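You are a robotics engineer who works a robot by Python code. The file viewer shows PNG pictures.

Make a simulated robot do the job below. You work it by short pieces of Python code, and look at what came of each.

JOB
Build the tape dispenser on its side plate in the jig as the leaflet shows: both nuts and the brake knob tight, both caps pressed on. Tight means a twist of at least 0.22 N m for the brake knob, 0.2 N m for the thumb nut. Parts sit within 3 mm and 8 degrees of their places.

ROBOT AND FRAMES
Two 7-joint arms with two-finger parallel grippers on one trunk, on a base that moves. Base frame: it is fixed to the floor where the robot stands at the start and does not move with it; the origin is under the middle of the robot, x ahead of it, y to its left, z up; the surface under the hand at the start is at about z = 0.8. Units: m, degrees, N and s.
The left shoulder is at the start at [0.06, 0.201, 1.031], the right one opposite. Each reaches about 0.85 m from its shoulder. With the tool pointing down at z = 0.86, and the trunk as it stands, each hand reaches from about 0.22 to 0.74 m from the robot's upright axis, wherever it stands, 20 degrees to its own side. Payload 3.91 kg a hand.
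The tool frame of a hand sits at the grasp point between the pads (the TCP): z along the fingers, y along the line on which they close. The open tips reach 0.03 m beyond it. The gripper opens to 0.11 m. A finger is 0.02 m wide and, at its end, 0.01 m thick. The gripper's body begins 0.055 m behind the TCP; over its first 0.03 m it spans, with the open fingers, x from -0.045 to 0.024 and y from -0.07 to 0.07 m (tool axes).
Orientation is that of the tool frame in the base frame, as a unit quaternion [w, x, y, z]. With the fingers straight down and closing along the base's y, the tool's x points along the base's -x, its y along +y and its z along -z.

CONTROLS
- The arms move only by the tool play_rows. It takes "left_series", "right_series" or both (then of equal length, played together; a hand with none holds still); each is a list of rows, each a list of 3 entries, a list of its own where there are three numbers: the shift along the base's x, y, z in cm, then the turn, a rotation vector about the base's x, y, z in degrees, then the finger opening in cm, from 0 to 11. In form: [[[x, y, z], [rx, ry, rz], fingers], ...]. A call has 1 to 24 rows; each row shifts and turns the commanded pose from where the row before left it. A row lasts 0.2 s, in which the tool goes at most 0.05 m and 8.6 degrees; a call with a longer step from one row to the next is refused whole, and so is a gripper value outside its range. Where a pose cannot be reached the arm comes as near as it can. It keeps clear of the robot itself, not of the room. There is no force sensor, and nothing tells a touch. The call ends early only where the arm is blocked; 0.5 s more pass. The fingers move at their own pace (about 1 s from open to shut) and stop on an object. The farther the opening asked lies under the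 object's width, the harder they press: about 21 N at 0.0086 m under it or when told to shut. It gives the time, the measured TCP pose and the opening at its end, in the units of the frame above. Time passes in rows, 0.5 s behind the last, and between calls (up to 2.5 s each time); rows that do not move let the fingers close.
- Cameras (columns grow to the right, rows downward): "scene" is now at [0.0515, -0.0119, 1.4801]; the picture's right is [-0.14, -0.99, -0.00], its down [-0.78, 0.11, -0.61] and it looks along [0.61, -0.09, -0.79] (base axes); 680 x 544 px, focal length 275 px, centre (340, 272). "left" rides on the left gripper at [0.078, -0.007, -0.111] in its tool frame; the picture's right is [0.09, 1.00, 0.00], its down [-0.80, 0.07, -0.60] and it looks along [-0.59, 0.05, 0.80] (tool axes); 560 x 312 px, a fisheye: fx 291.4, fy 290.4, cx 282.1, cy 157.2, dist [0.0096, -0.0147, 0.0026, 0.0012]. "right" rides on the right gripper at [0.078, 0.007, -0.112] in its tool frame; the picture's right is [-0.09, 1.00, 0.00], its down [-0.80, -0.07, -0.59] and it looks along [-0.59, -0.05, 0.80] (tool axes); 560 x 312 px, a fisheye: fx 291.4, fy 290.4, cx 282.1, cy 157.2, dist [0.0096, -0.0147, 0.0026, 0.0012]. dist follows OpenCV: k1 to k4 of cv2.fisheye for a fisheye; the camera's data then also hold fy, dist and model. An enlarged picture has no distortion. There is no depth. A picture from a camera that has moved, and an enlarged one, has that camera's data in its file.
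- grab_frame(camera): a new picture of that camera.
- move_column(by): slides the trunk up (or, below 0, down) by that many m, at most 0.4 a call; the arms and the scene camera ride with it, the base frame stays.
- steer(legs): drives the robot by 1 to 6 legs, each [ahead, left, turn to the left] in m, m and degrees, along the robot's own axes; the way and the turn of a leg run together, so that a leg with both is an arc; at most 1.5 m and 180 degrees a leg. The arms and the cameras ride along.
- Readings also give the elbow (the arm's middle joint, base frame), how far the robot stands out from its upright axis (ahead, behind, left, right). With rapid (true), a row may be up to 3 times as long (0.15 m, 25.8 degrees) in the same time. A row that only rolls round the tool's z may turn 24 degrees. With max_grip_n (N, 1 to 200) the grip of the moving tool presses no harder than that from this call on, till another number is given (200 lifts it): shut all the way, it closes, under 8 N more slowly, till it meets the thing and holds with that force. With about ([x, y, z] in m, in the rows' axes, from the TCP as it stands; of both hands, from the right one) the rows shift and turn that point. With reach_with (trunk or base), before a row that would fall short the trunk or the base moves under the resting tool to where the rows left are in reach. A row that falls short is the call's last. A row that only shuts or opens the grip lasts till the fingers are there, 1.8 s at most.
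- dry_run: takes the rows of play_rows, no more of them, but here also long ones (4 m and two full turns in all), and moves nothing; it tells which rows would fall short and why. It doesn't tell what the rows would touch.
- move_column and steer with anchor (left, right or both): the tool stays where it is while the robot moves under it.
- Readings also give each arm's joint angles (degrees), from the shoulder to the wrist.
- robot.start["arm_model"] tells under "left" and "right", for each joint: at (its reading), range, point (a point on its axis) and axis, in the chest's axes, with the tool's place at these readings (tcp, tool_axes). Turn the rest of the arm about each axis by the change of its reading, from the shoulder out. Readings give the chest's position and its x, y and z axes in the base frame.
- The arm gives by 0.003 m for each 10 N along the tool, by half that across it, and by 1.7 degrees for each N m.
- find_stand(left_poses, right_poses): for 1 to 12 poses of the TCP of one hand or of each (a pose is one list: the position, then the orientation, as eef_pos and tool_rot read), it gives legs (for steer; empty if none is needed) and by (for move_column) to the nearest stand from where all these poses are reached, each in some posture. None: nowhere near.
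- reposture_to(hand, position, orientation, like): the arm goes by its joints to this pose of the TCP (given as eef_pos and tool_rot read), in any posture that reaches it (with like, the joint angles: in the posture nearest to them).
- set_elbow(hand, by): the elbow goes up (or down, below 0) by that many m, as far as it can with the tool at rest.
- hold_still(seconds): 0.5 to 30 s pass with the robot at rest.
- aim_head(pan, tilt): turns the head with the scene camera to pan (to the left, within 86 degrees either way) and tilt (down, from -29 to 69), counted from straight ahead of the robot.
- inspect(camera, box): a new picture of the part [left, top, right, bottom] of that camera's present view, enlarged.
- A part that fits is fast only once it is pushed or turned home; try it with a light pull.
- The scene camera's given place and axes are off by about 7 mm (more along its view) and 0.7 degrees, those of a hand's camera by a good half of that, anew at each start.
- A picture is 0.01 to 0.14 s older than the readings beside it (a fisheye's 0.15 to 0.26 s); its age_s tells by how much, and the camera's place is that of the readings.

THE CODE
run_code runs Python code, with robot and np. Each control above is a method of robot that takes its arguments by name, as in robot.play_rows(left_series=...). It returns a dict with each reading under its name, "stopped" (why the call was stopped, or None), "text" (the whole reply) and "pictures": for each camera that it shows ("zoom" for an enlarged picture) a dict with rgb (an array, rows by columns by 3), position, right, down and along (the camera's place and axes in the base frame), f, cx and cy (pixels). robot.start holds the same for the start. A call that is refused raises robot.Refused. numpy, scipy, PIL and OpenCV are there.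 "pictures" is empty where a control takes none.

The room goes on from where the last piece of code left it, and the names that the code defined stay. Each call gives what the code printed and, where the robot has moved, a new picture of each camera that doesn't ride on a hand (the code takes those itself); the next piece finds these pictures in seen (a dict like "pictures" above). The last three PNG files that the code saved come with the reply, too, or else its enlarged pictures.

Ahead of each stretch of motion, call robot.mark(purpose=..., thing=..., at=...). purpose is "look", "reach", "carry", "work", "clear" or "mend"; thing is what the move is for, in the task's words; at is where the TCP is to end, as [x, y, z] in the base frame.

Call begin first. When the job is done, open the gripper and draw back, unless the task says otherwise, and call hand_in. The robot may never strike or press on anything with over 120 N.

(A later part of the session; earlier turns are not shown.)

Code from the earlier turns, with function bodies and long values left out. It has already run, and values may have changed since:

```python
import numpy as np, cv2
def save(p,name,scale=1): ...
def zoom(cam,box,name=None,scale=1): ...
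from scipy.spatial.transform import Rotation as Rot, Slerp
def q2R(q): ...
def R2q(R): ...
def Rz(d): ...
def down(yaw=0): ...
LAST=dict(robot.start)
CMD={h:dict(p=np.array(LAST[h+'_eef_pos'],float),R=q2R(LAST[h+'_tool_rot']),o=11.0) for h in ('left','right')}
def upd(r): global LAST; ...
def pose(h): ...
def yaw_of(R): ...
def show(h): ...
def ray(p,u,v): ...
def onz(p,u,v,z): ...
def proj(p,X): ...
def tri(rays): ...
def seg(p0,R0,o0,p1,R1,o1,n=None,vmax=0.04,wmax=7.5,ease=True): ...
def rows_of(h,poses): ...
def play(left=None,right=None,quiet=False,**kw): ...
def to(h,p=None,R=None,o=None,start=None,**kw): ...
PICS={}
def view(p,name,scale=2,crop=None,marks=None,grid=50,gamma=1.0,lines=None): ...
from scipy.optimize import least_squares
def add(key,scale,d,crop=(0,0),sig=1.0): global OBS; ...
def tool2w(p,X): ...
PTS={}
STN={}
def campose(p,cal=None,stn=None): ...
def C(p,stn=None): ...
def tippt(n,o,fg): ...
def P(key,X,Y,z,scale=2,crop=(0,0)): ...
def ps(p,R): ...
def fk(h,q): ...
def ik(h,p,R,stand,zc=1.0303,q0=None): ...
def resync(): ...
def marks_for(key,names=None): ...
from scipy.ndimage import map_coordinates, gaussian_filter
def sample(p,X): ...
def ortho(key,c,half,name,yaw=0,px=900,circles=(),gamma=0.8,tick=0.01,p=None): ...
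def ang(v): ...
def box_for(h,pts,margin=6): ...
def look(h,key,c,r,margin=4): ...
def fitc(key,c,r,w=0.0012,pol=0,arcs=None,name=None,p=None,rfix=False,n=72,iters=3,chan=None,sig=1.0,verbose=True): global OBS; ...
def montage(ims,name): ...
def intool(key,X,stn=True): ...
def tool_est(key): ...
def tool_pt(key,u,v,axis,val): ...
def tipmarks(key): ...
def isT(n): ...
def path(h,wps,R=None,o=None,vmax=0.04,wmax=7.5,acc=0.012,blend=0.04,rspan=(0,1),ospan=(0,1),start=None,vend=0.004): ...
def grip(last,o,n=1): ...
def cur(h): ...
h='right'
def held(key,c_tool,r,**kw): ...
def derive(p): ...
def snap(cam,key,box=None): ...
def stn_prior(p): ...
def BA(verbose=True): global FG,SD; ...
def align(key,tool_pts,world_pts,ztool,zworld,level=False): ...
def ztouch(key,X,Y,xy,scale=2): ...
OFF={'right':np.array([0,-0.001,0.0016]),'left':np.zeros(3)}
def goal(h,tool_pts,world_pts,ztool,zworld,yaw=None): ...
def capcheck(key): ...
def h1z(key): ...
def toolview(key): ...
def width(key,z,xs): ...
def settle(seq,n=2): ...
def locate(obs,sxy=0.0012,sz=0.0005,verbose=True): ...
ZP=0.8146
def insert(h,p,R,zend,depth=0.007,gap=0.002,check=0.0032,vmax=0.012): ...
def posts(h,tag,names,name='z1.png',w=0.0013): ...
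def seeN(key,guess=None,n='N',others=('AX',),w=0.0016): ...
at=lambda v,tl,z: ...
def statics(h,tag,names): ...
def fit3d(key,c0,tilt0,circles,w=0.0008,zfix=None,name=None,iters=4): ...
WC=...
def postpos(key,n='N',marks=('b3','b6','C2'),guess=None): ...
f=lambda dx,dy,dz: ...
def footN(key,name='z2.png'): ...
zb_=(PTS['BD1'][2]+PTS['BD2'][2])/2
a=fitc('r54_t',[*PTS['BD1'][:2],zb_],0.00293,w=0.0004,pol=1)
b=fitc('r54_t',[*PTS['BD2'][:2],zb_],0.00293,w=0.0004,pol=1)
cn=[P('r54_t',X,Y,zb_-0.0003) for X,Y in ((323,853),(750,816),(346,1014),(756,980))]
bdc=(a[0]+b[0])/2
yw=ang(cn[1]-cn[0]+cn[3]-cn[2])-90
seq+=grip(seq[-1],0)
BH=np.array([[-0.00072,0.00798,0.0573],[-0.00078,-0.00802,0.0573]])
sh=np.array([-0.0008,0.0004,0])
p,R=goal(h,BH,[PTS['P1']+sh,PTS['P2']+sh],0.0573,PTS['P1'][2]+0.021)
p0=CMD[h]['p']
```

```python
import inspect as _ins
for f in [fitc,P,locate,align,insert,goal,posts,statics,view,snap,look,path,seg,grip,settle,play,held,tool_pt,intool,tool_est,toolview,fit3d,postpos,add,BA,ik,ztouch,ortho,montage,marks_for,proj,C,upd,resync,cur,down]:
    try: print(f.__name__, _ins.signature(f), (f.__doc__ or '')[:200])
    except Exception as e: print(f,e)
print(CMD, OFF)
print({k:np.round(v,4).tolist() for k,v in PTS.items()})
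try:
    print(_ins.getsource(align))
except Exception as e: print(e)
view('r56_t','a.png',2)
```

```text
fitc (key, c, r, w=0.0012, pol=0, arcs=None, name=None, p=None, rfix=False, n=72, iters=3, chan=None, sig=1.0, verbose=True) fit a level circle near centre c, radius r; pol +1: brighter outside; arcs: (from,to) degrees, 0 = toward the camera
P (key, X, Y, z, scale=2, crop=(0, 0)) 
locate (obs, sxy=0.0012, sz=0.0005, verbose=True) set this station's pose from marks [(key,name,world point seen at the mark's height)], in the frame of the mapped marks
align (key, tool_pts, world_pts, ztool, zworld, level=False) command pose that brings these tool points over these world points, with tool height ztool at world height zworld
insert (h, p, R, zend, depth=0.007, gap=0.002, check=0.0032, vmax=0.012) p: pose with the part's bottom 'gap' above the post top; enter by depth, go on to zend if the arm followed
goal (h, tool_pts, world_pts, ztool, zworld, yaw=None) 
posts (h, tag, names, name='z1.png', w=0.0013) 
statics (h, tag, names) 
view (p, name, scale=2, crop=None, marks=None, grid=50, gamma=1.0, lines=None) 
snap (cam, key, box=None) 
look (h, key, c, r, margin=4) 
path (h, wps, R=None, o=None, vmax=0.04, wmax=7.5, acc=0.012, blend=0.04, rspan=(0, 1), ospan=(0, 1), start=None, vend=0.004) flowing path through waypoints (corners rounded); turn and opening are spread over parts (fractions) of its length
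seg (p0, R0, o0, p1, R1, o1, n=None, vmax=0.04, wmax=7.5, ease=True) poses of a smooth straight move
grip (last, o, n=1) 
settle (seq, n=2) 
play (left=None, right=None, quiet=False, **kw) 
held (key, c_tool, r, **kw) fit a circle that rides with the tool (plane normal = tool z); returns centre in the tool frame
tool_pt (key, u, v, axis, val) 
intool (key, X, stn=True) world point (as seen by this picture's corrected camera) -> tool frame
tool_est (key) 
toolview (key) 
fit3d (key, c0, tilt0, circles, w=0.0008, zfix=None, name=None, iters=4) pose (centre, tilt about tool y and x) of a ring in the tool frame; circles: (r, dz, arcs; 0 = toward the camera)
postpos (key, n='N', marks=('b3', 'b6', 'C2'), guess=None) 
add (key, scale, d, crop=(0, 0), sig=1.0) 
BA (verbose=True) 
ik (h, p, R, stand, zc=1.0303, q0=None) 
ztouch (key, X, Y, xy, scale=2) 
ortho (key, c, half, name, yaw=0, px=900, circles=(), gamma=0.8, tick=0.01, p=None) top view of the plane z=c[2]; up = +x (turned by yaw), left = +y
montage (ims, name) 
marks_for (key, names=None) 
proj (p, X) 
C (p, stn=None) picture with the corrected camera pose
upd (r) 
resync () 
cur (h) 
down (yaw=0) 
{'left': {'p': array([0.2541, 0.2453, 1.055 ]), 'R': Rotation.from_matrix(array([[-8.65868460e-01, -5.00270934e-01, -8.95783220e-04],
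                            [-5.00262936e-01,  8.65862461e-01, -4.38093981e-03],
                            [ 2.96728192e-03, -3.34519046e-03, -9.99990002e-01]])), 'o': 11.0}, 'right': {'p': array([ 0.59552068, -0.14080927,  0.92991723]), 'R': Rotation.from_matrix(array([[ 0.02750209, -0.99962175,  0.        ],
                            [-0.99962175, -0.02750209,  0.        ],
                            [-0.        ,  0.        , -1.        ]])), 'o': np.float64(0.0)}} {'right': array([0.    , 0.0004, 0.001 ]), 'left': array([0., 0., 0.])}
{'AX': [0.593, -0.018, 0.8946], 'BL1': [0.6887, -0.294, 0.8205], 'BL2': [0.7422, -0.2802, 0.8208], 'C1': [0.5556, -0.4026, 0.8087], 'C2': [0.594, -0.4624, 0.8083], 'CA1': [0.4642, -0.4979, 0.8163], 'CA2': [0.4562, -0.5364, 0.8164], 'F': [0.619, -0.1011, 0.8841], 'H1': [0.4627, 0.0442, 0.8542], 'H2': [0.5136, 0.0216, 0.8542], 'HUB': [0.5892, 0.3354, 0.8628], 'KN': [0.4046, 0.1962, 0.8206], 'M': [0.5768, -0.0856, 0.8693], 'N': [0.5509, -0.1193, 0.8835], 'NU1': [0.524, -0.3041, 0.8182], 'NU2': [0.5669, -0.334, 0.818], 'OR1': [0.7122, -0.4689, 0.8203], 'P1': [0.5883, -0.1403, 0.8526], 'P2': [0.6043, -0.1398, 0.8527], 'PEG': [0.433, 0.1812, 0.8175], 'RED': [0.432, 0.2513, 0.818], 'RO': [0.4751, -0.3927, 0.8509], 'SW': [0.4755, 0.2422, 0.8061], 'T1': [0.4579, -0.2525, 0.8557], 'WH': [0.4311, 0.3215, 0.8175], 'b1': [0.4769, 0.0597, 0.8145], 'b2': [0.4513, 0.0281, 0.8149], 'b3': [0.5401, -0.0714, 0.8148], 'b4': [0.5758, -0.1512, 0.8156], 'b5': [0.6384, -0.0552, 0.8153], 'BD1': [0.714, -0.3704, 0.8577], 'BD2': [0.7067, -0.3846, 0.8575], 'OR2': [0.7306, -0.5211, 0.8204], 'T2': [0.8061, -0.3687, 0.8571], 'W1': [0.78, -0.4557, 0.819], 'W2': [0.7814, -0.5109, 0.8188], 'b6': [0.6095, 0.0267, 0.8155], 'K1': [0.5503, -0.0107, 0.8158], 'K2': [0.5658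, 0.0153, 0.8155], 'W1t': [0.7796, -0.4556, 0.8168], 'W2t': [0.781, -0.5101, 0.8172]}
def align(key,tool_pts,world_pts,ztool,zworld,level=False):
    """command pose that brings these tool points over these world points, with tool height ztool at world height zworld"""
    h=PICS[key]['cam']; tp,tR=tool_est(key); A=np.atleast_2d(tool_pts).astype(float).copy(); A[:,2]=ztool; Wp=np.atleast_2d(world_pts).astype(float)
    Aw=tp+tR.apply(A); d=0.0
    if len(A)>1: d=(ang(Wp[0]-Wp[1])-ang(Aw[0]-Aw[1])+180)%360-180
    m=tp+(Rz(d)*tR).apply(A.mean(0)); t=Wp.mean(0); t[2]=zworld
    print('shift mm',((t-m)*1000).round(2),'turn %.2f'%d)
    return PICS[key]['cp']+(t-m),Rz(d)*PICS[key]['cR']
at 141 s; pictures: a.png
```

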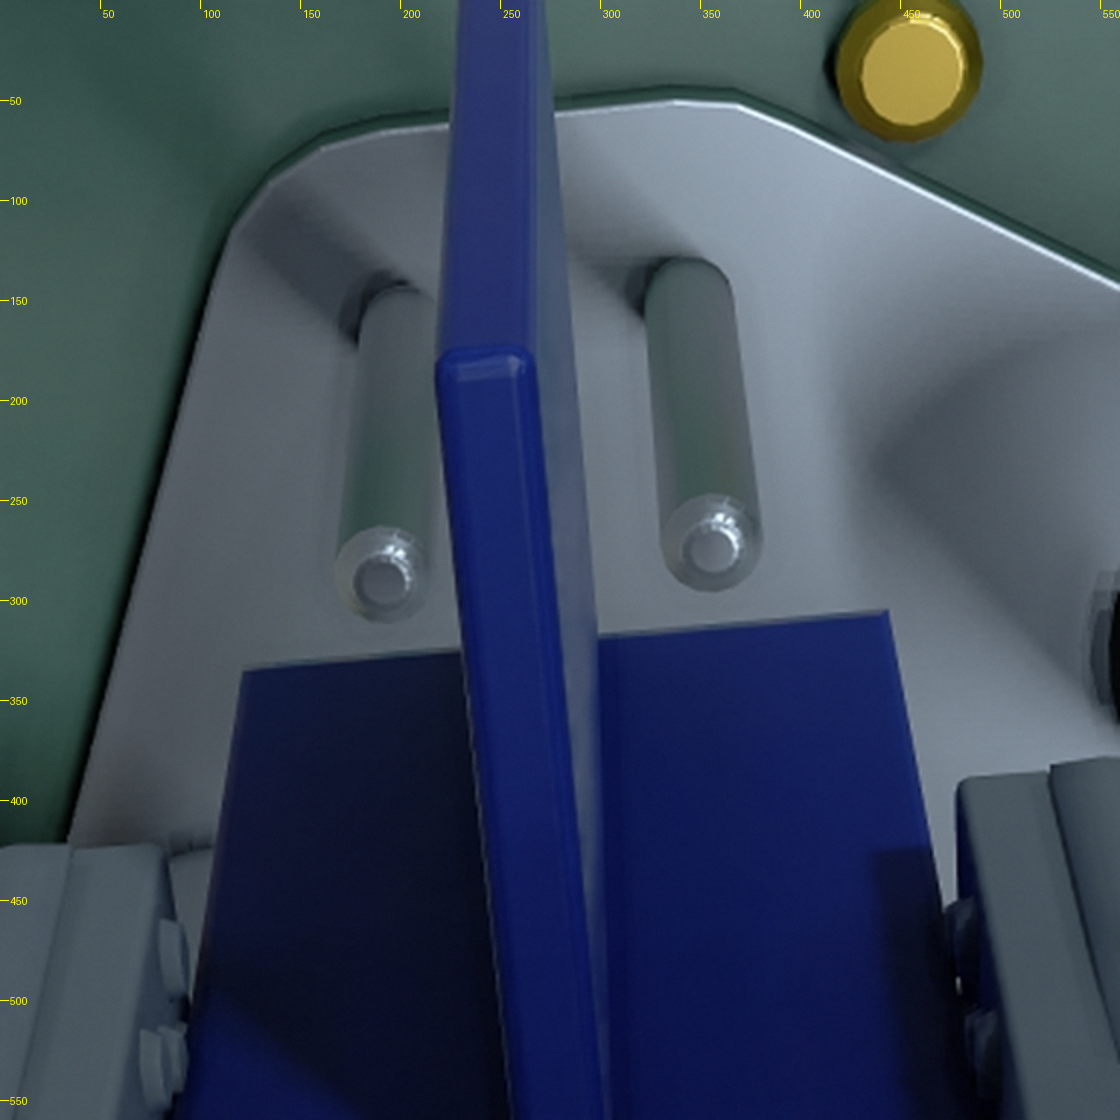

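```python
obs=[];ims=[]
for n,(X,Y) in (('P1',(711,549)),('P2',(380,580))):
    c,r=fitc('r56_t',P('r56_t',X,Y,PTS[n][2]),0.00133,w=0.0003); obs.append(('r56_t',n,c)); ims.append(ortho('r56_t',c,0.005,None,px=400,circles=[(c,r)],tick=.002))
montage(ims,'a.png')
print([ (n,((c-PTS[n])*1000).round(2)) for k,n,c in obs], np.linalg.norm(obs[0][2]-obs[1][2]))
print([ (intool('r56_t',c)*1000).round(2) for k,n,c in obs])
print(STN.get(('right',PICS['r56_t']['t'])))
```

```text
fit r56_t [ 0.58868 -0.1382   0.85262] d 2.56 mad 0.054 n 72
fit r56_t [ 0.60506 -0.13757  0.85271] d 2.48 mad 0.037 n 72
[('P1', array([0.36, 2.11, 0.  ])), ('P2', array([0.74, 2.24, 0.  ]))] 0.01638880349935965
[array([-0.5 ,  6.77, 80.21]), array([-0.79, -9.61, 80.1 ])]
None
at 141 s; pictures: a.png
```

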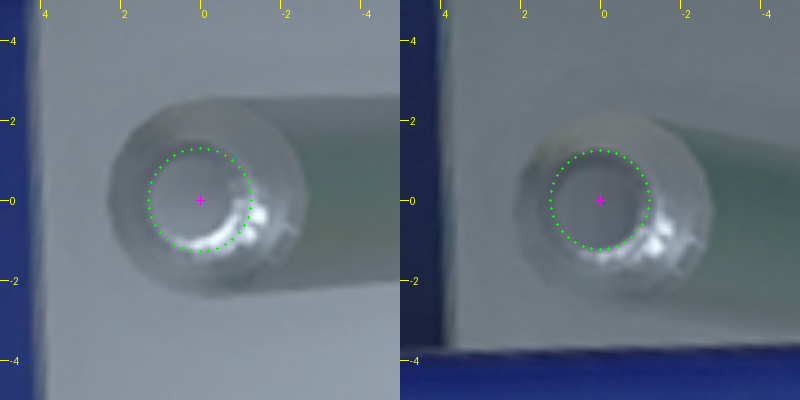

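```python
view('r56','a.png',2,marks=marks_for('r56',['N','M','b4','P1','P2','F','b3','b5','AX','b6']))
ob2=posts(h,'r56',['N'],name='b.png',w=0.003)
ob3=statics(h,'r56',['b4'])
for k,n,c in ob2+ob3: print(n,((c-PTS[n])*1000).round(2))
```

```text
fit r56N [ 0.55037 -0.11654  0.88351] d 4.04 mad 0.007 n 72
fit r56b4 [ 0.57607 -0.14966  0.81557] d 5.84 mad 0.047 n 72
N [-0.51  2.77  0.  ]
b4 [0.28 1.49 0.  ]
at 141 s; pictures: b.png, t.png, z1.png
```

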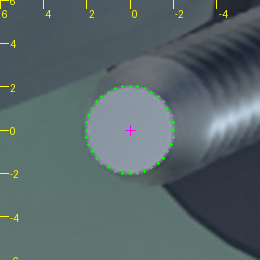

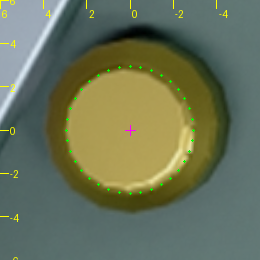

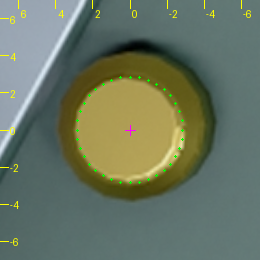

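```python
PTS0={k:v.copy() for k,v in PTS.items()}
for n in ('N','P1','P2','M','F'): PTS[n]=PTS0[n]+np.array([-0.0007,0.0005,0])
uvs=[(k,n,proj(C(k),c)) for k,n,c in obs+ob2+ob3]
locate(obs+ob2+ob3,sz=0.0015)
print((STN[('right',PICS['r56_t']['t'])]*1000).round(2))
Wp=[]
for k,n,uv in uvs:
    c=P(k,uv[0],uv[1],PTS[n][2],scale=1); print(n,((c-PTS[n])*1000).round(2),(intool(k,c)*1000).round(2)); Wp.append(c)
print(np.linalg.norm(Wp[0]-Wp[1]))
pa,Ra=align('r56_t',BH,Wp[:2],0.0573,PTS['P1'][2]+0.002); print(pa,yaw_of(Ra))
print(LAST['right_eef_pos'],CMD[h]['p'])
```

```text
located; residual mm [ 0.13  0.08  0.25 -0.05 -0.04  0.04 -0.54 -0.09] off [-1.   1.6  0.1] tilt [-0.0009  0.0011]
[-0.58 -0.23 -0.18 -1.01 -0.54 -2.79]
P1 [ 0.07 -0.03  0.  ] [ 0.56  6.79 77.42]
P2 [0.2  0.09 0.  ] [ 0.27 -9.35 77.31]
N [-0.08  0.01  0.  ] [-21.28  43.98  46.58]
b4 [-0.55  0.16  0.  ] [ 11.49  19.44 114.47]
0.016141529963823707
shift mm [  1.27  -1.12 -18.11] turn 0.81
[ 0.59679455 -0.14192667  0.91180245] 92.39069738253677
[0.597, -0.1392, 0.9312] [ 0.59552068 -0.14080927  0.92991723]
at 141 s; pictures: none, as the robot has not moved
```

```python
view('r56','a.png',2,gamma=0.7,marks=marks_for('r56',['N','M','b4','P1','P2','F','b3','b5','AX','b6']))
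ortho('r56',np.array([0.560,-0.125,0.8636]),0.04,'b.png',px=800,gamma=0.6)
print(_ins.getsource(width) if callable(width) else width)
```

```text
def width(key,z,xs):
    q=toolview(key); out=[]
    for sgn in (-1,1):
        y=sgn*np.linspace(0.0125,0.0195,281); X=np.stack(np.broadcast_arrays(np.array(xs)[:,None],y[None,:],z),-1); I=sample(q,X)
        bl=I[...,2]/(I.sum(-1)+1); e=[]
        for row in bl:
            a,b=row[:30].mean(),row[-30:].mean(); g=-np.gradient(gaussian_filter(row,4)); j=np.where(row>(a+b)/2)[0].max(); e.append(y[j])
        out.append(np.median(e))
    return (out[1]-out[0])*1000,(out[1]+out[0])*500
at 141 s; pictures: a.png, b.png
```

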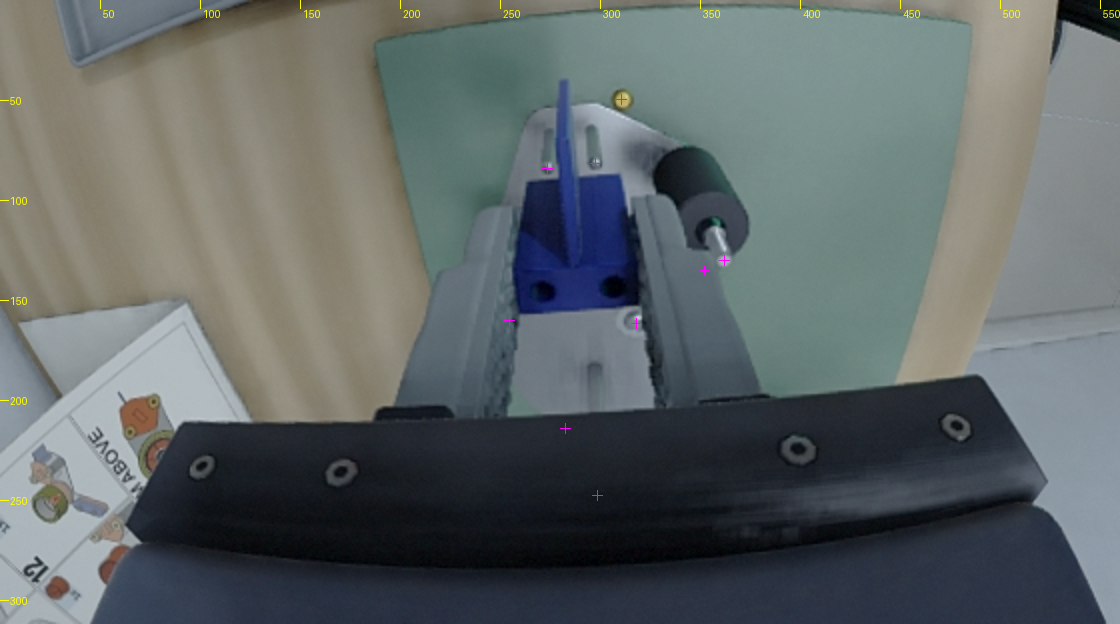

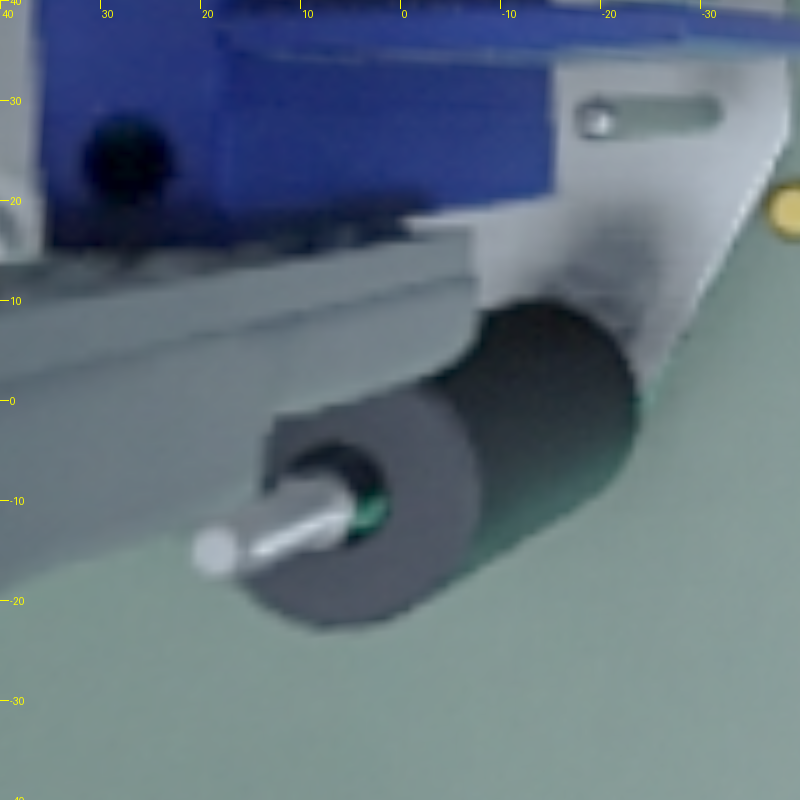

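```python
robot.mark(purpose='carry',thing='blue blade',at=[float(pa[0]),float(pa[1]),0.8725])
ok=insert(h,pa,Ra,None,depth=0.008)
print(ok,LAST['right_eef_pos'],CMD[h]['p'])
snap(h,'r57'); snap(h,'r57_t',[230,30,350,150]); view('r57_t','a.png',2,gamma=0.8)
```

```text
right pos [ 0.5975 -0.1402  0.9026] cmd-diff mm [0.7 1.7 0.8] yaw 92.3 z [-0.008 -0.    -1.   ] rotdiff [-0.01  0.49 -0.12] open 0.0277 J [16.4, 37.9, 24.5, 92.6, -40.6, 60.9, -35.4] t 142.8
True [0.5975, -0.1402, 0.9026] [ 0.59679455 -0.14192667  0.90180245]
at 143 s; pictures: scene, a.png
```

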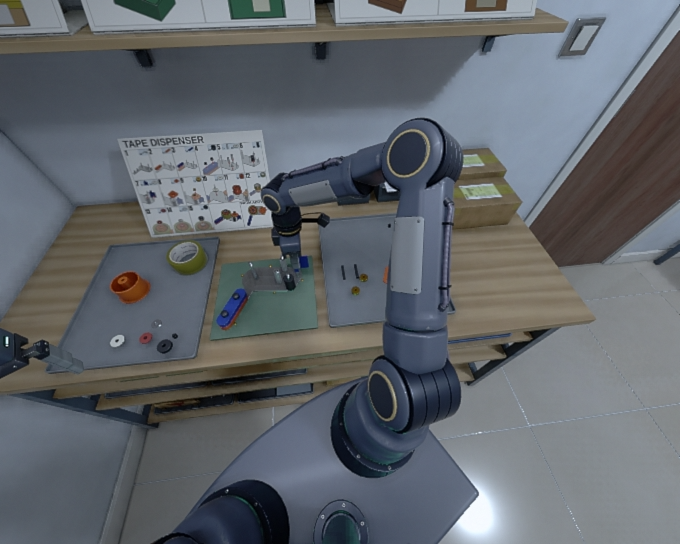

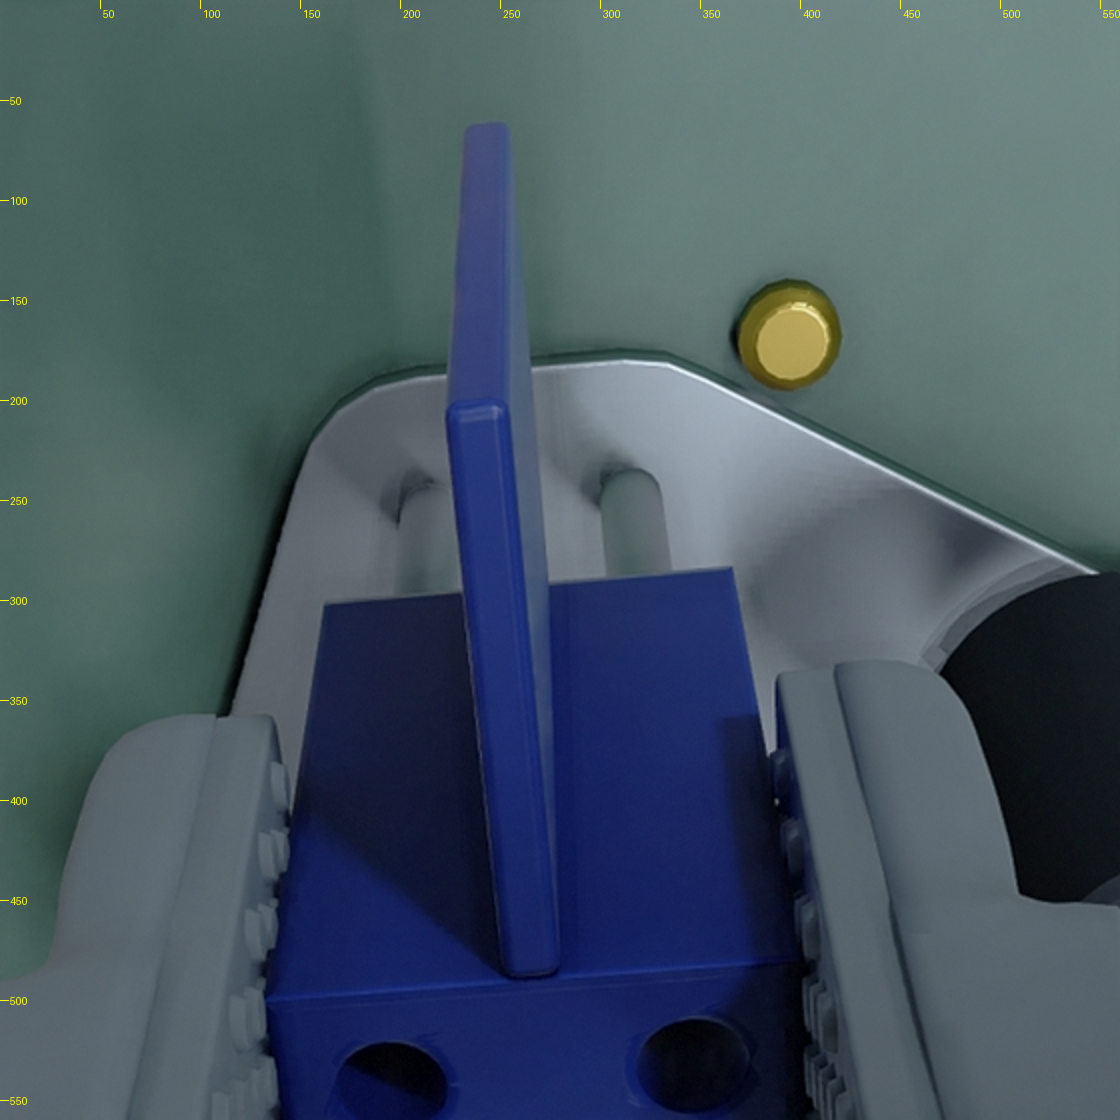

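```python
def tp2(key,X,Y,axis,val,scale=2): return tool_pt(key,(X+0.5)/scale-0.5,(Y+0.5)/scale-0.5,axis,val)
a=[tp2('r56_t',*q,2,0.0573) for q in ((244,671),(888,610))]; b=[tp2('r57_t',*q,2,0.0573) for q in ((324,604),(733,568))]
print((np.array(a)*1000).round(2),(np.array(b)*1000).round(2))
if np.abs(np.array(a)-np.array(b)).max()<0.0008:
    r=play(right=settle(path(h,[[pa[0],pa[1],0.8725]],vmax=0.012,acc=0.003,vend=0.002),1))
    snap(h,'r58'); snap(h,'r58_t',[230,40,370,180]); view('r58_t','a.png',2,gamma=0.8)
```

```text
[[  4.85 -14.12  57.3 ]
 [  5.16  13.85  57.3 ]] [[  4.91 -14.17  57.3 ]
 [  5.03  13.9   57.3 ]]
right pos [ 0.5976 -0.14    0.8747] cmd-diff mm [0.8 1.9 2.2] yaw 92.3 z [-0.006 -0.    -1.   ] rotdiff [-0.01  0.32 -0.12] open 0.0277 J [16.6, 40.7, 22.8, 93.7, -42.5, 57.0, -34.1] t 144.3
at 144 s; pictures: scene, a.png
```

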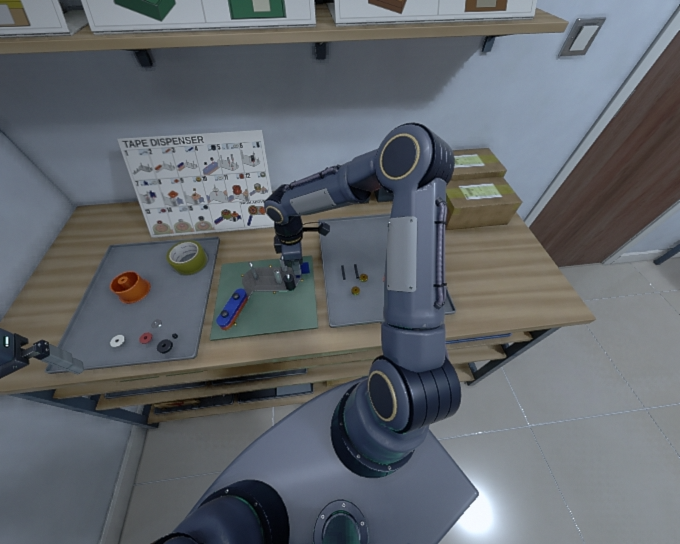

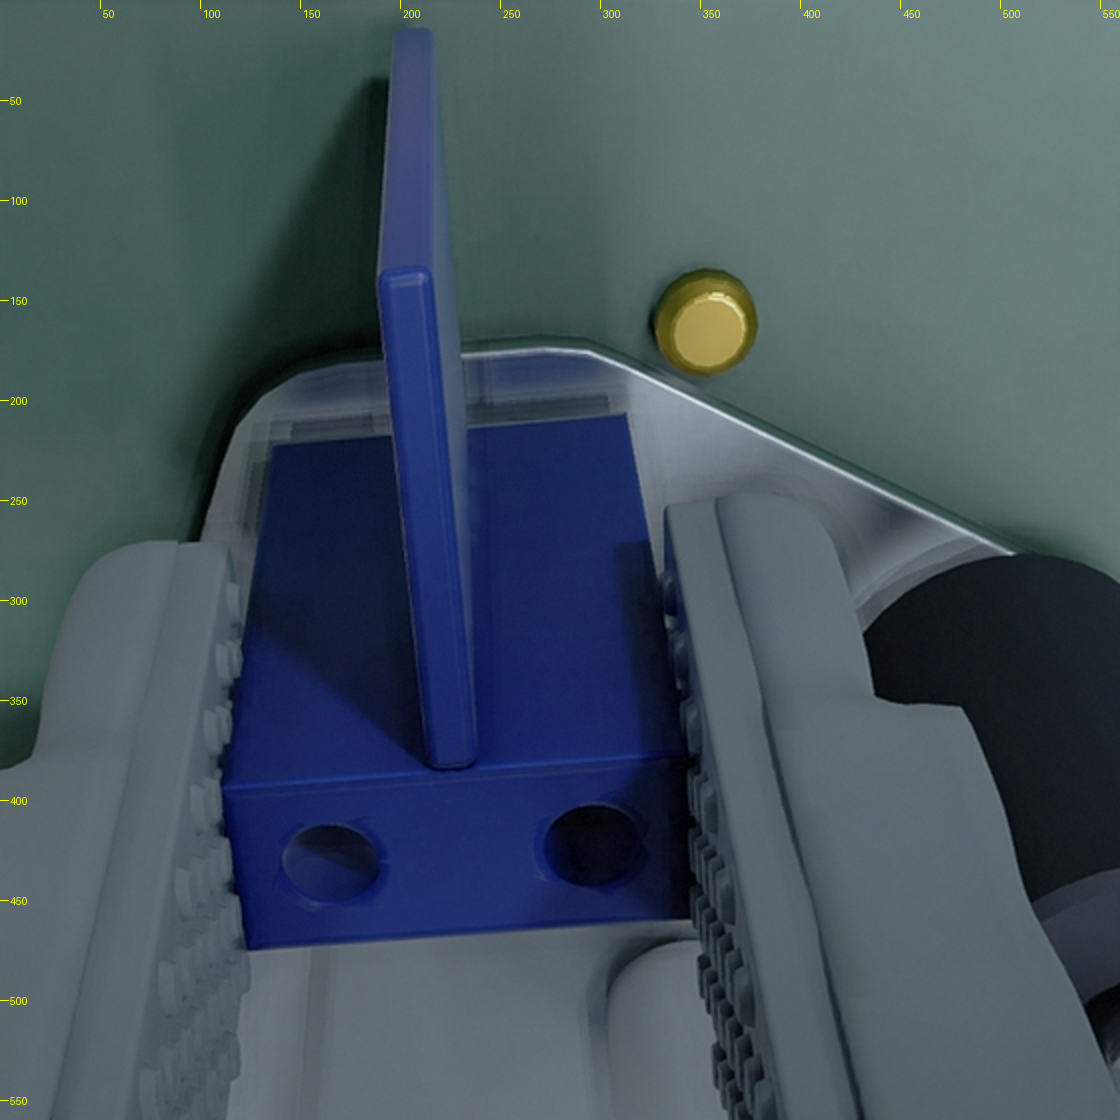

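```python
seen_t=set()
for k,p in PICS.items():
    if p['cam']=='right' and p['t'] not in seen_t and p['t']>95:
        seen_t.add(p['t']); print(k,round(p['t'],1),p['cp'].round(4),'yaw %.1f'%yaw_of(p['cR']),'open',p['open'])
print(WC)
```

```text
_tmp 140.9 [ 0.5955 -0.1408  0.9299] yaw 91.6 open 0.0277
r36F 95.2 [ 0.6186 -0.1013  0.8676] yaw -0.0 open 0.029
r37_w 99.4 [ 0.7794 -0.456   0.856 ] yaw -0.0 open 0.0311
r38_w 100.8 [ 0.7796 -0.456   0.8412] yaw -0.0 open 0.0192
r39 105.9 [ 0.5507 -0.1195  0.9128] yaw -0.0 open 0.0192
r40_w 107.5 [ 0.5508 -0.1203  0.8986] yaw -0.0 open 0.0192
r41N 108.4 [ 0.5505 -0.1197  0.8978] yaw -0.0 open 0.0192
r42_w 109.5 [ 0.5505 -0.1193  0.8923] yaw -0.0 open 0.0192
r43_w 110.8 [ 0.5493 -0.1193  0.8953] yaw -0.0 open 0.0199
r44_w 112.1 [ 0.5485 -0.1193  0.8988] yaw -0.0 open 0.02
r45_w 113.6 [ 0.5493 -0.1194  0.8938] yaw -0.0 open 0.02
r46_w 115.8 [ 0.5496 -0.1193  0.8448] yaw -0.0 open 0.02
r47_w 116.5 [ 0.5496 -0.1193  0.8448] yaw -0.0 open 0.0268
r48_t 119.8 [ 0.4741 -0.3928  0.887 ] yaw -0.0 open 0.0419
r49_t 121.7 [ 0.476  -0.3932  0.8535] yaw -0.0 open 0.0272
r50b3 125.0 [ 0.5506 -0.1196  0.9347] yaw -0.0 open 0.0271
r51b3 127.0 [ 0.5511 -0.1201  0.918 ] yaw -0.0 open 0.0271
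r52 129.8 [ 0.5514 -0.1199  0.8665] yaw -0.0 open 0.0271
r53_t 130.7 [ 0.5514 -0.1199  0.8665] yaw -0.0 open 0.0371
r54 134.4 [ 0.7103 -0.3779  0.893 ] yaw -28.0 open 0.04
r55_t 136.0 [ 0.7098 -0.3773  0.8611] yaw -27.7 open 0.0277
r57 142.8 [ 0.5968 -0.1419  0.9018] yaw 92.4 open 0.0277
r58 144.3 [ 0.5968 -0.1419  0.8725] yaw 92.4 open 0.0277
[(0.00505, -0.0015, [(-110, 110)]), (0.00935, -0.0015, [(-60, 60)]), (0.01, 0.00085, [(-60, 60)]), (0.01, -0.00085, [(-60, 60), (115, 140), (220, 245)])]
at 144 s; pictures: none, as the robot has not moved
```

```python
robot.mark(purpose='clear',thing='blue blade',at=[float(pa[0]),float(pa[1]),0.935])
r=play(right=grip(cur(h),3.5,1),quiet=True)
print(LAST['right_opening'])
w2=np.array([0.7812,-0.5108,0.857])
robot.mark(purpose='reach',thing='second small white washer',at=[0.7812,-0.5108,0.8412])
seq=path(h,[[pa[0],pa[1],0.965],[w2[0]-0.01,w2[1]+0.02,0.93],w2+[0,0,0.02],w2],R=down(0),o=3.1,rspan=(0.16,0.85),ospan=(0.3,0.6),blend=0.035)
print(len(seq))
r=play(right=settle(seq))
snap(h,'r59'); look(h,'r59_w',PTS['W2t'],0.02); view('r59_w','a.png',2,gamma=0.8); view('r59','b.png',2,gamma=0.8)
```

```text
0.0349
20
right pos [ 0.7814 -0.5101  0.8586] cmd-diff mm [0.2 0.7 1.6] yaw -0.2 z [-0.004  0.    -1.   ] rotdiff [ 0.    0.23 -0.23] open 0.0317 J [45.4, 51.4, 4.5, 44.2, -19.1, 71.3, -8.6] t 150.9
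at 151 s; pictures: scene, a.png, b.png
```

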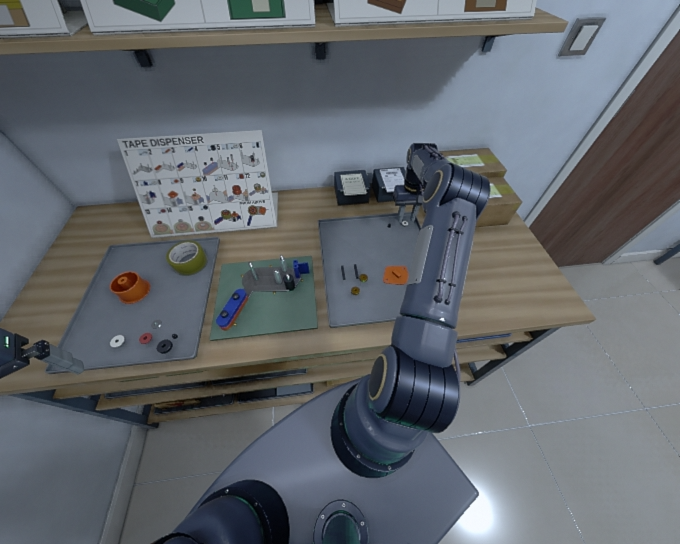

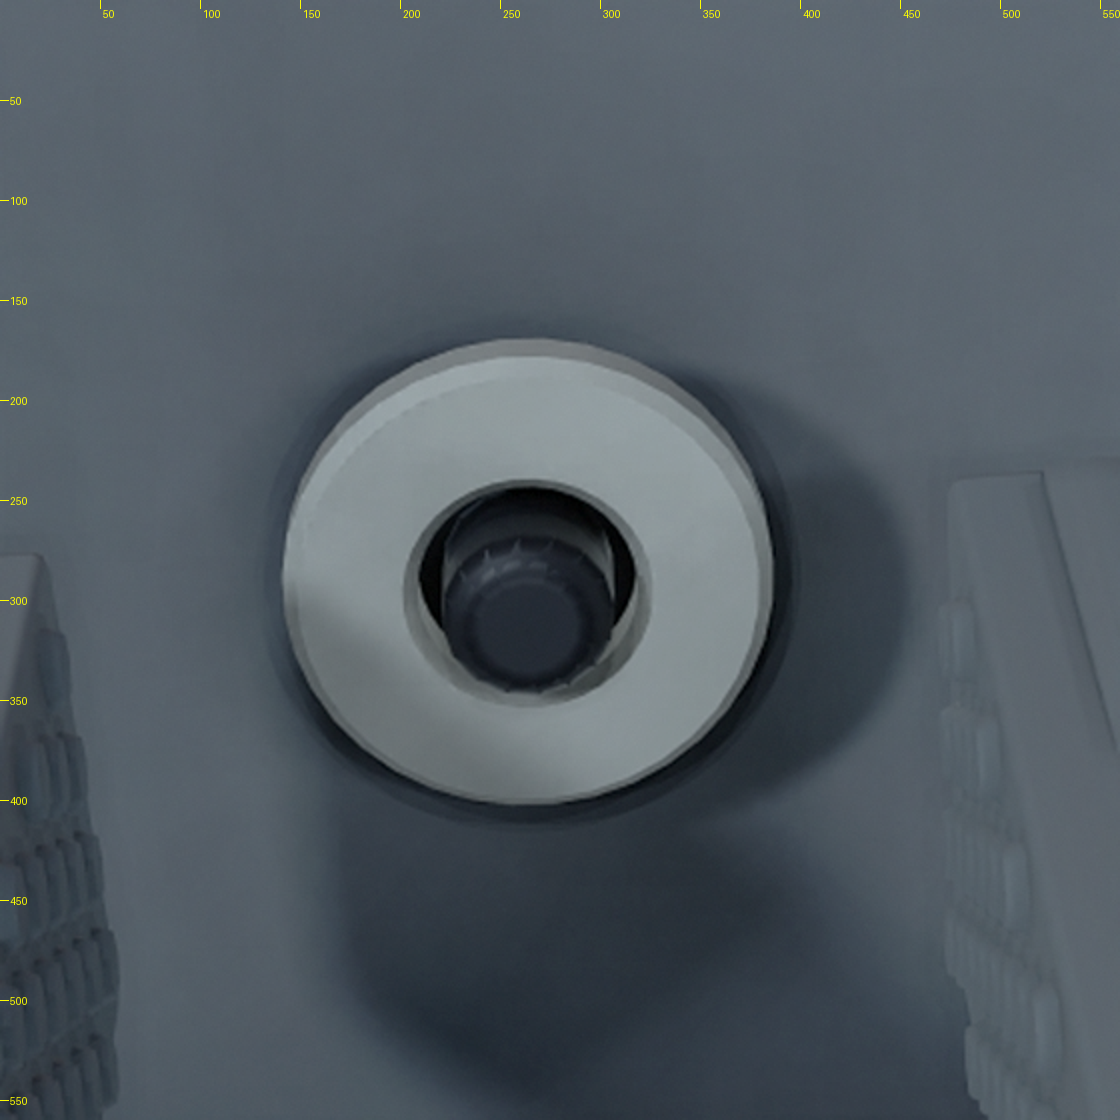

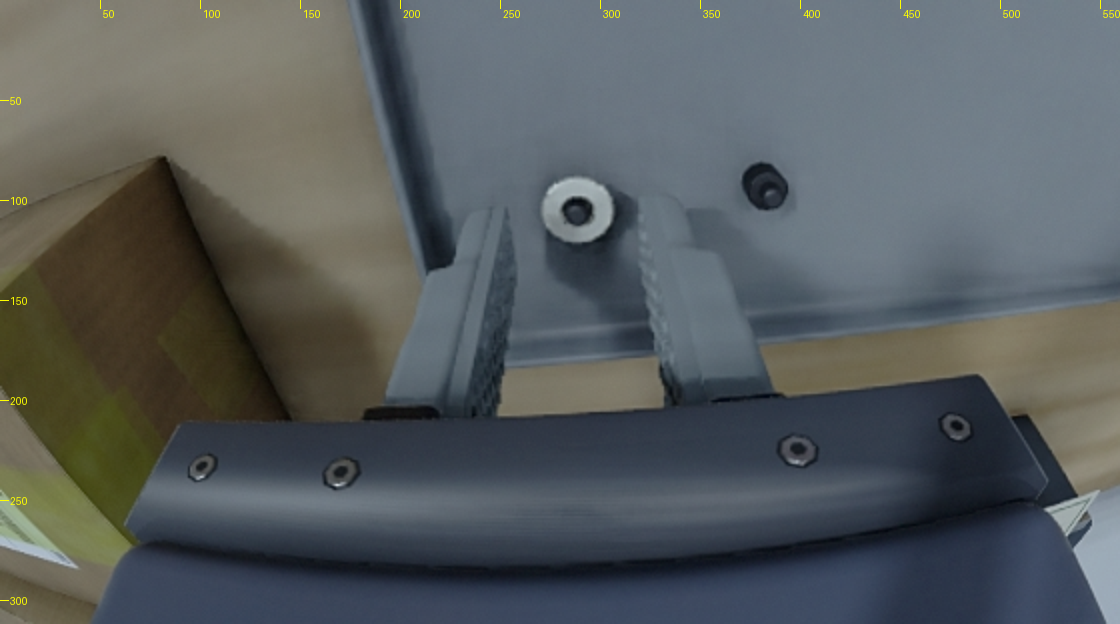

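```python
WC2=[(0.00505,-0.0015,[(-180,110)][0:0]+[(-110,110)]),(0.00935,-0.0015,[(-170,170)]),(0.01,0.00085,[(-60,60)]),(0.01,-0.00085,[(-60,60),(115,245)])]
for k in ('r37_w','r59_w'):
    c0=intool(k,PTS['W1t' if k=='r37_w' else 'W2t']-[0,0,0.0015]); print(c0.round(4))
    x=fit3d(k,c0,0,WC2,w=0.0012); x=fit3d(k,x[:3],0,WC2,w=0.0005,name='a.png' if k=='r59_w' else 'b.png')
for k in ('r38_w','r40_w'):
    x1=fit3d(k,np.array([0,0,0.027]),0,WC,w=0.0008)
```

```text
[-0.0001 -0.      0.042 ]
r37_w centre [ 3.59  0.24 35.05] tilt [1.9 0.7] mad 2.28
r37_w centre [ 3.99  0.26 34.39] tilt [2.  0.8] mad 2.04
[-0.      0.0015  0.0439]
r59_w centre [ 3.61  0.79 37.18] tilt [4.6 0.5] mad 1.55
r59_w centre [ 2.95  0.71 38.49] tilt [ 3.4 -0.3] mad 1.52
r38_w centre [-2.95 -0.31 31.59] tilt [-15.1  -7.2] mad 1.66
r40_w centre [-1.3   0.14 27.84] tilt [-17.3 -10.1] mad 1.34
at 151 s; pictures: b.png, a.png
```

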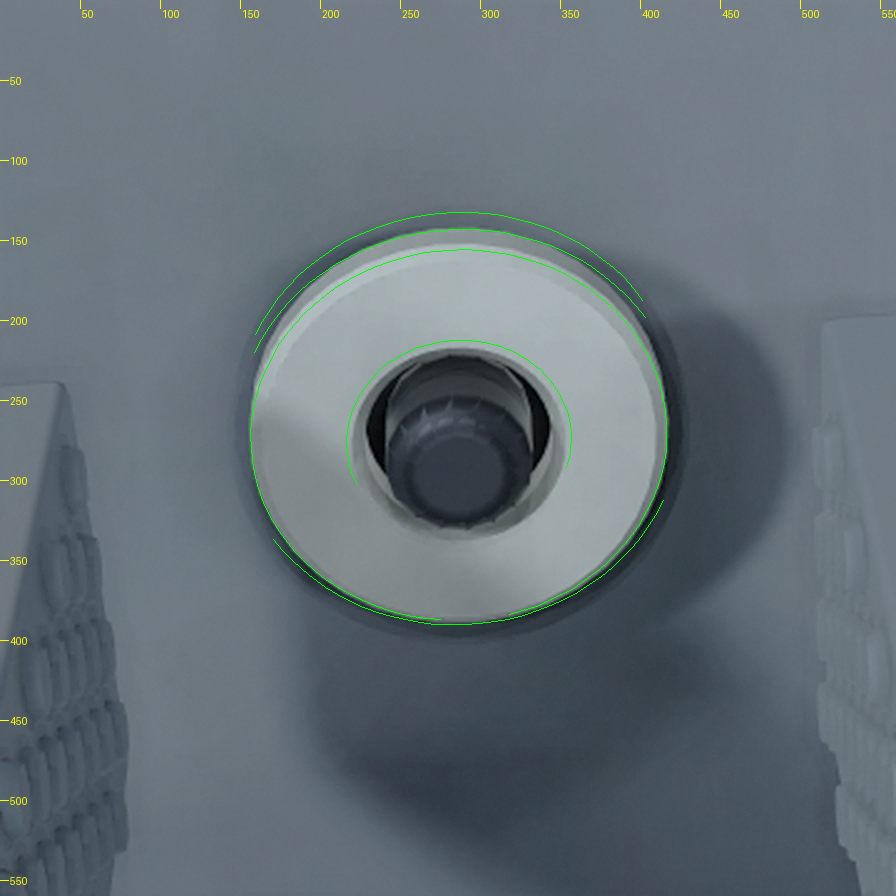

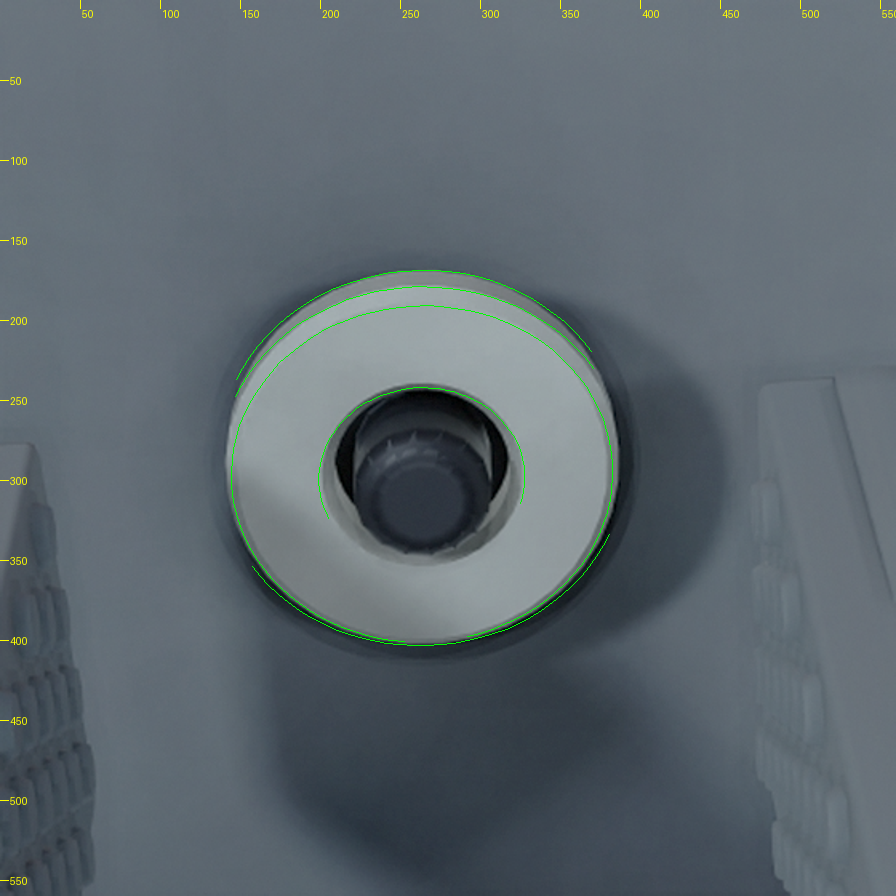

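```python
def outline(key,c0,circles,w=0.001,pol=-1,tilt=None,name=None,iters=4,zfix=None,chan=None,rfree=False,verbose=True):
    """centre of a level ring in the tool frame from its outline; circles (r,dz,arcs), 0 deg = toward the camera; pol -1: darker outside"""
    q=toolview(key); x=np.r_[np.array(c0,float),0.0]; tR=tool_est(key)[1]
    n=tR.inv().apply([0,0,-1.]) if tilt is None else Rot.from_rotvec(np.radians([tilt[1],tilt[0],0])).apply([0,0,1.])
    e1=np.array([1.,0,0]); e1-=n*(n@e1); e1/=np.linalg.norm(e1); e2=np.cross(n,e1)
    def pts(x,r,dz,an,dr=0):
        an=np.radians(an); return x[:3]+n*dz+((r+x[3]+dr)*np.cos(an))[:,None]*e1+((r+x[3]+dr)*np.sin(an))[:,None]*e2
    for it in range(iters):
        E=[]; ww=max(w/1.7**it,0.00025); s=np.linspace(-ww,ww,41)
        for cdef in circles:
            r,dz,arcs=cdef[:3]; pl=cdef[3] if len(cdef)>3 else pol
            an=np.concatenate([np.arange(a,b+1,3.) for a,b in arcs]); I=np.stack([sample(q,pts(x,r,dz,an,d)) for d in s],1)
            G=np.gradient(gaussian_filter(np.log(I+12),(0.7,1.5,0),mode='nearest'),axis=1)
            g=np.linalg.norm(G,axis=2) if pl==0 else pl*(G.mean(2) if chan is None else G@np.array(chan,float)); j=g[:,2:-2].argmax(1)+2
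            E.append(proj(q,pts(x,r,dz,an,s[j])))
        def f(y):
            out=[]
            for cdef,uv in zip(circles,E):
                r,dz=cdef[:2]; D=((uv[:,:1]-q['cx'])/q['f'])*q['right']+((uv[:,1:]-q['cy'])/q['f'])*q['down']+q['along']; cc=y[:3]+n*dz
                X=q['position']+D*(((cc-q['position'])@n)/(D@n))[:,None]; out.append((np.linalg.norm(X-cc,axis=1)-r-y[3])/0.00005)
            return np.concatenate(out+[[(y[2]-(c0[2] if zfix is None else zfix))/(0.004 if zfix is None else 0.000002),y[3]/(0.01 if rfree else 1e-7)]])
        so=least_squares(f,x,x_scale=1e-3,loss='soft_l1'); x=so.x
    if verbose: print(key,'centre',(x[:3]*1000).round(2),'dr %.2f'%(x[3]*1000),'mad mm %.3f'%(0.05*np.median(np.abs(so.fun))))
    if name: view(key,name,1.5,gamma=0.7,lines=[proj(q,pts(x,c[0],c[1],np.arange(a,b+1,4.))) for c in circles for a,b in c[2]])
    return x[:3] if not rfree else x
WO=[(0.01,0.00085,[(-80,80)]),(0.01,-0.00085,[(100,260)])]
xa=outline('r37_w',[0,0,0.042],WO,w=0.0015,name='b.png'); xb=outline('r59_w',[0,0.001,0.043],WO,w=0.0015,name='a.png')
WH_=[(0.01,0.00085,[(-62,62)]),(0.01,-0.00085,[(118,145),(215,242)])]
for k in ('r38_w','r40_w'): outline(k,[0,0,0.0275],WH_,w=0.0012,name='c.png')
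```

```text
r37_w centre [-5.000e-02 -2.000e-02  4.192e+01] dr -0.00 mad mm 0.013
r59_w centre [ 0.84  0.59 43.  ] dr -0.00 mad mm 0.012
r38_w centre [-0.61 -0.   27.43] dr -0.00 mad mm 0.032
r40_w centre [-1.38 -0.1  29.03] dr -0.00 mad mm 0.018
at 151 s; pictures: b.png, a.png, c.png
```

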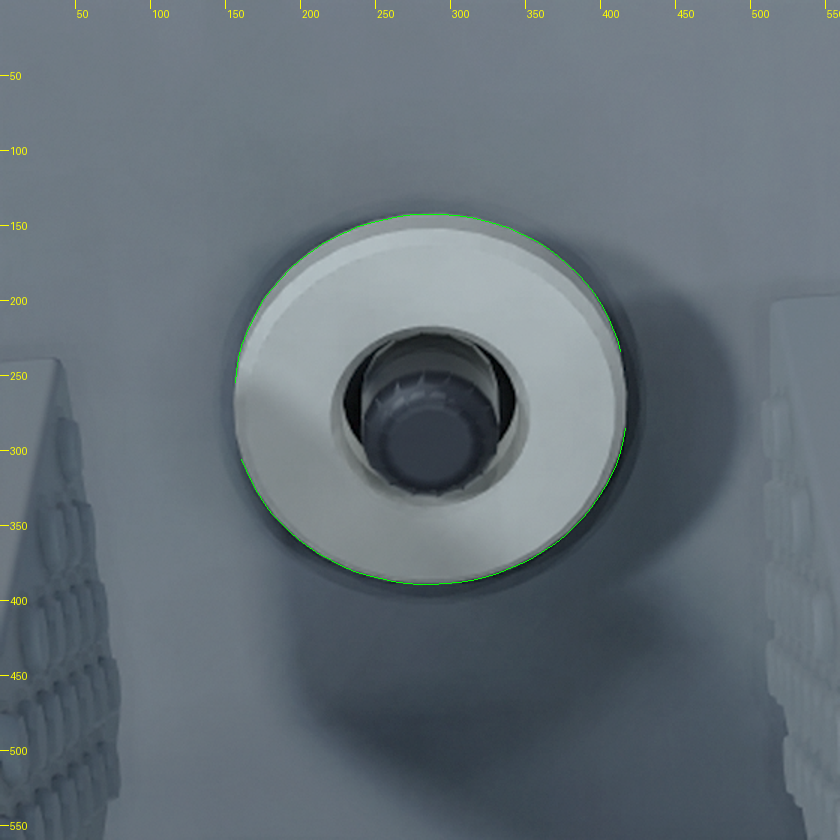

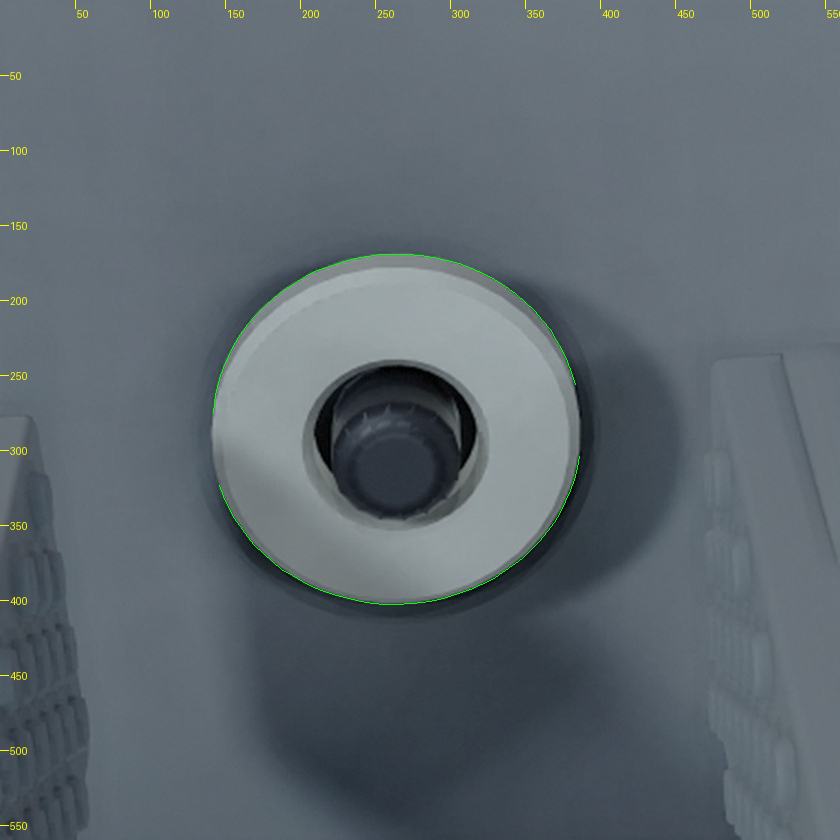

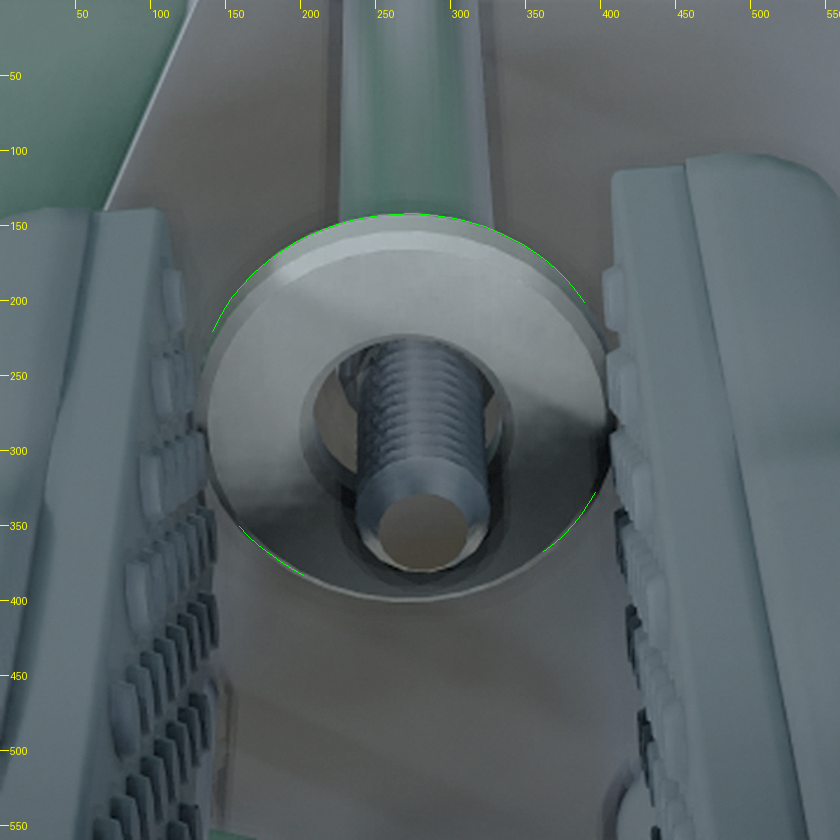

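```python
tp,tR=tool_est('r59_w'); pg=CMD[h]['p']+tR.apply(xb-np.array([0,0,0.0272])); print(pg)
seq=path(h,[pg],vmax=0.008,acc=0.004,vend=0.002)
r=play(right=seq+grip(seq[-1],0,1)+grip(seq[-1],0,1))
look(h,'r60_w',PTS['W2t'],0.016)
xc=outline('r60_w',[0,0,0.0272],[(0.01,0.00085,[(-62,62)]),(0.01,-0.00085,[(118,242)])],w=0.0012,name='a.png')
```

```text
[ 0.78031856 -0.51022777  0.84119816]
right pos [ 0.7801 -0.5092  0.8422] cmd-diff mm [-0.2  1.   1. ] yaw -0.2 z [-0.006  0.    -1.   ] rotdiff [ 0.    0.34 -0.23] open 0.019 J [45.7, 52.6, 4.3, 45.0, -19.1, 69.4, -8.4] t 152.9
r60_w centre [-0.87  0.   27.31] dr -0.00 mad mm 0.017
at 153 s; pictures: scene, a.png
```

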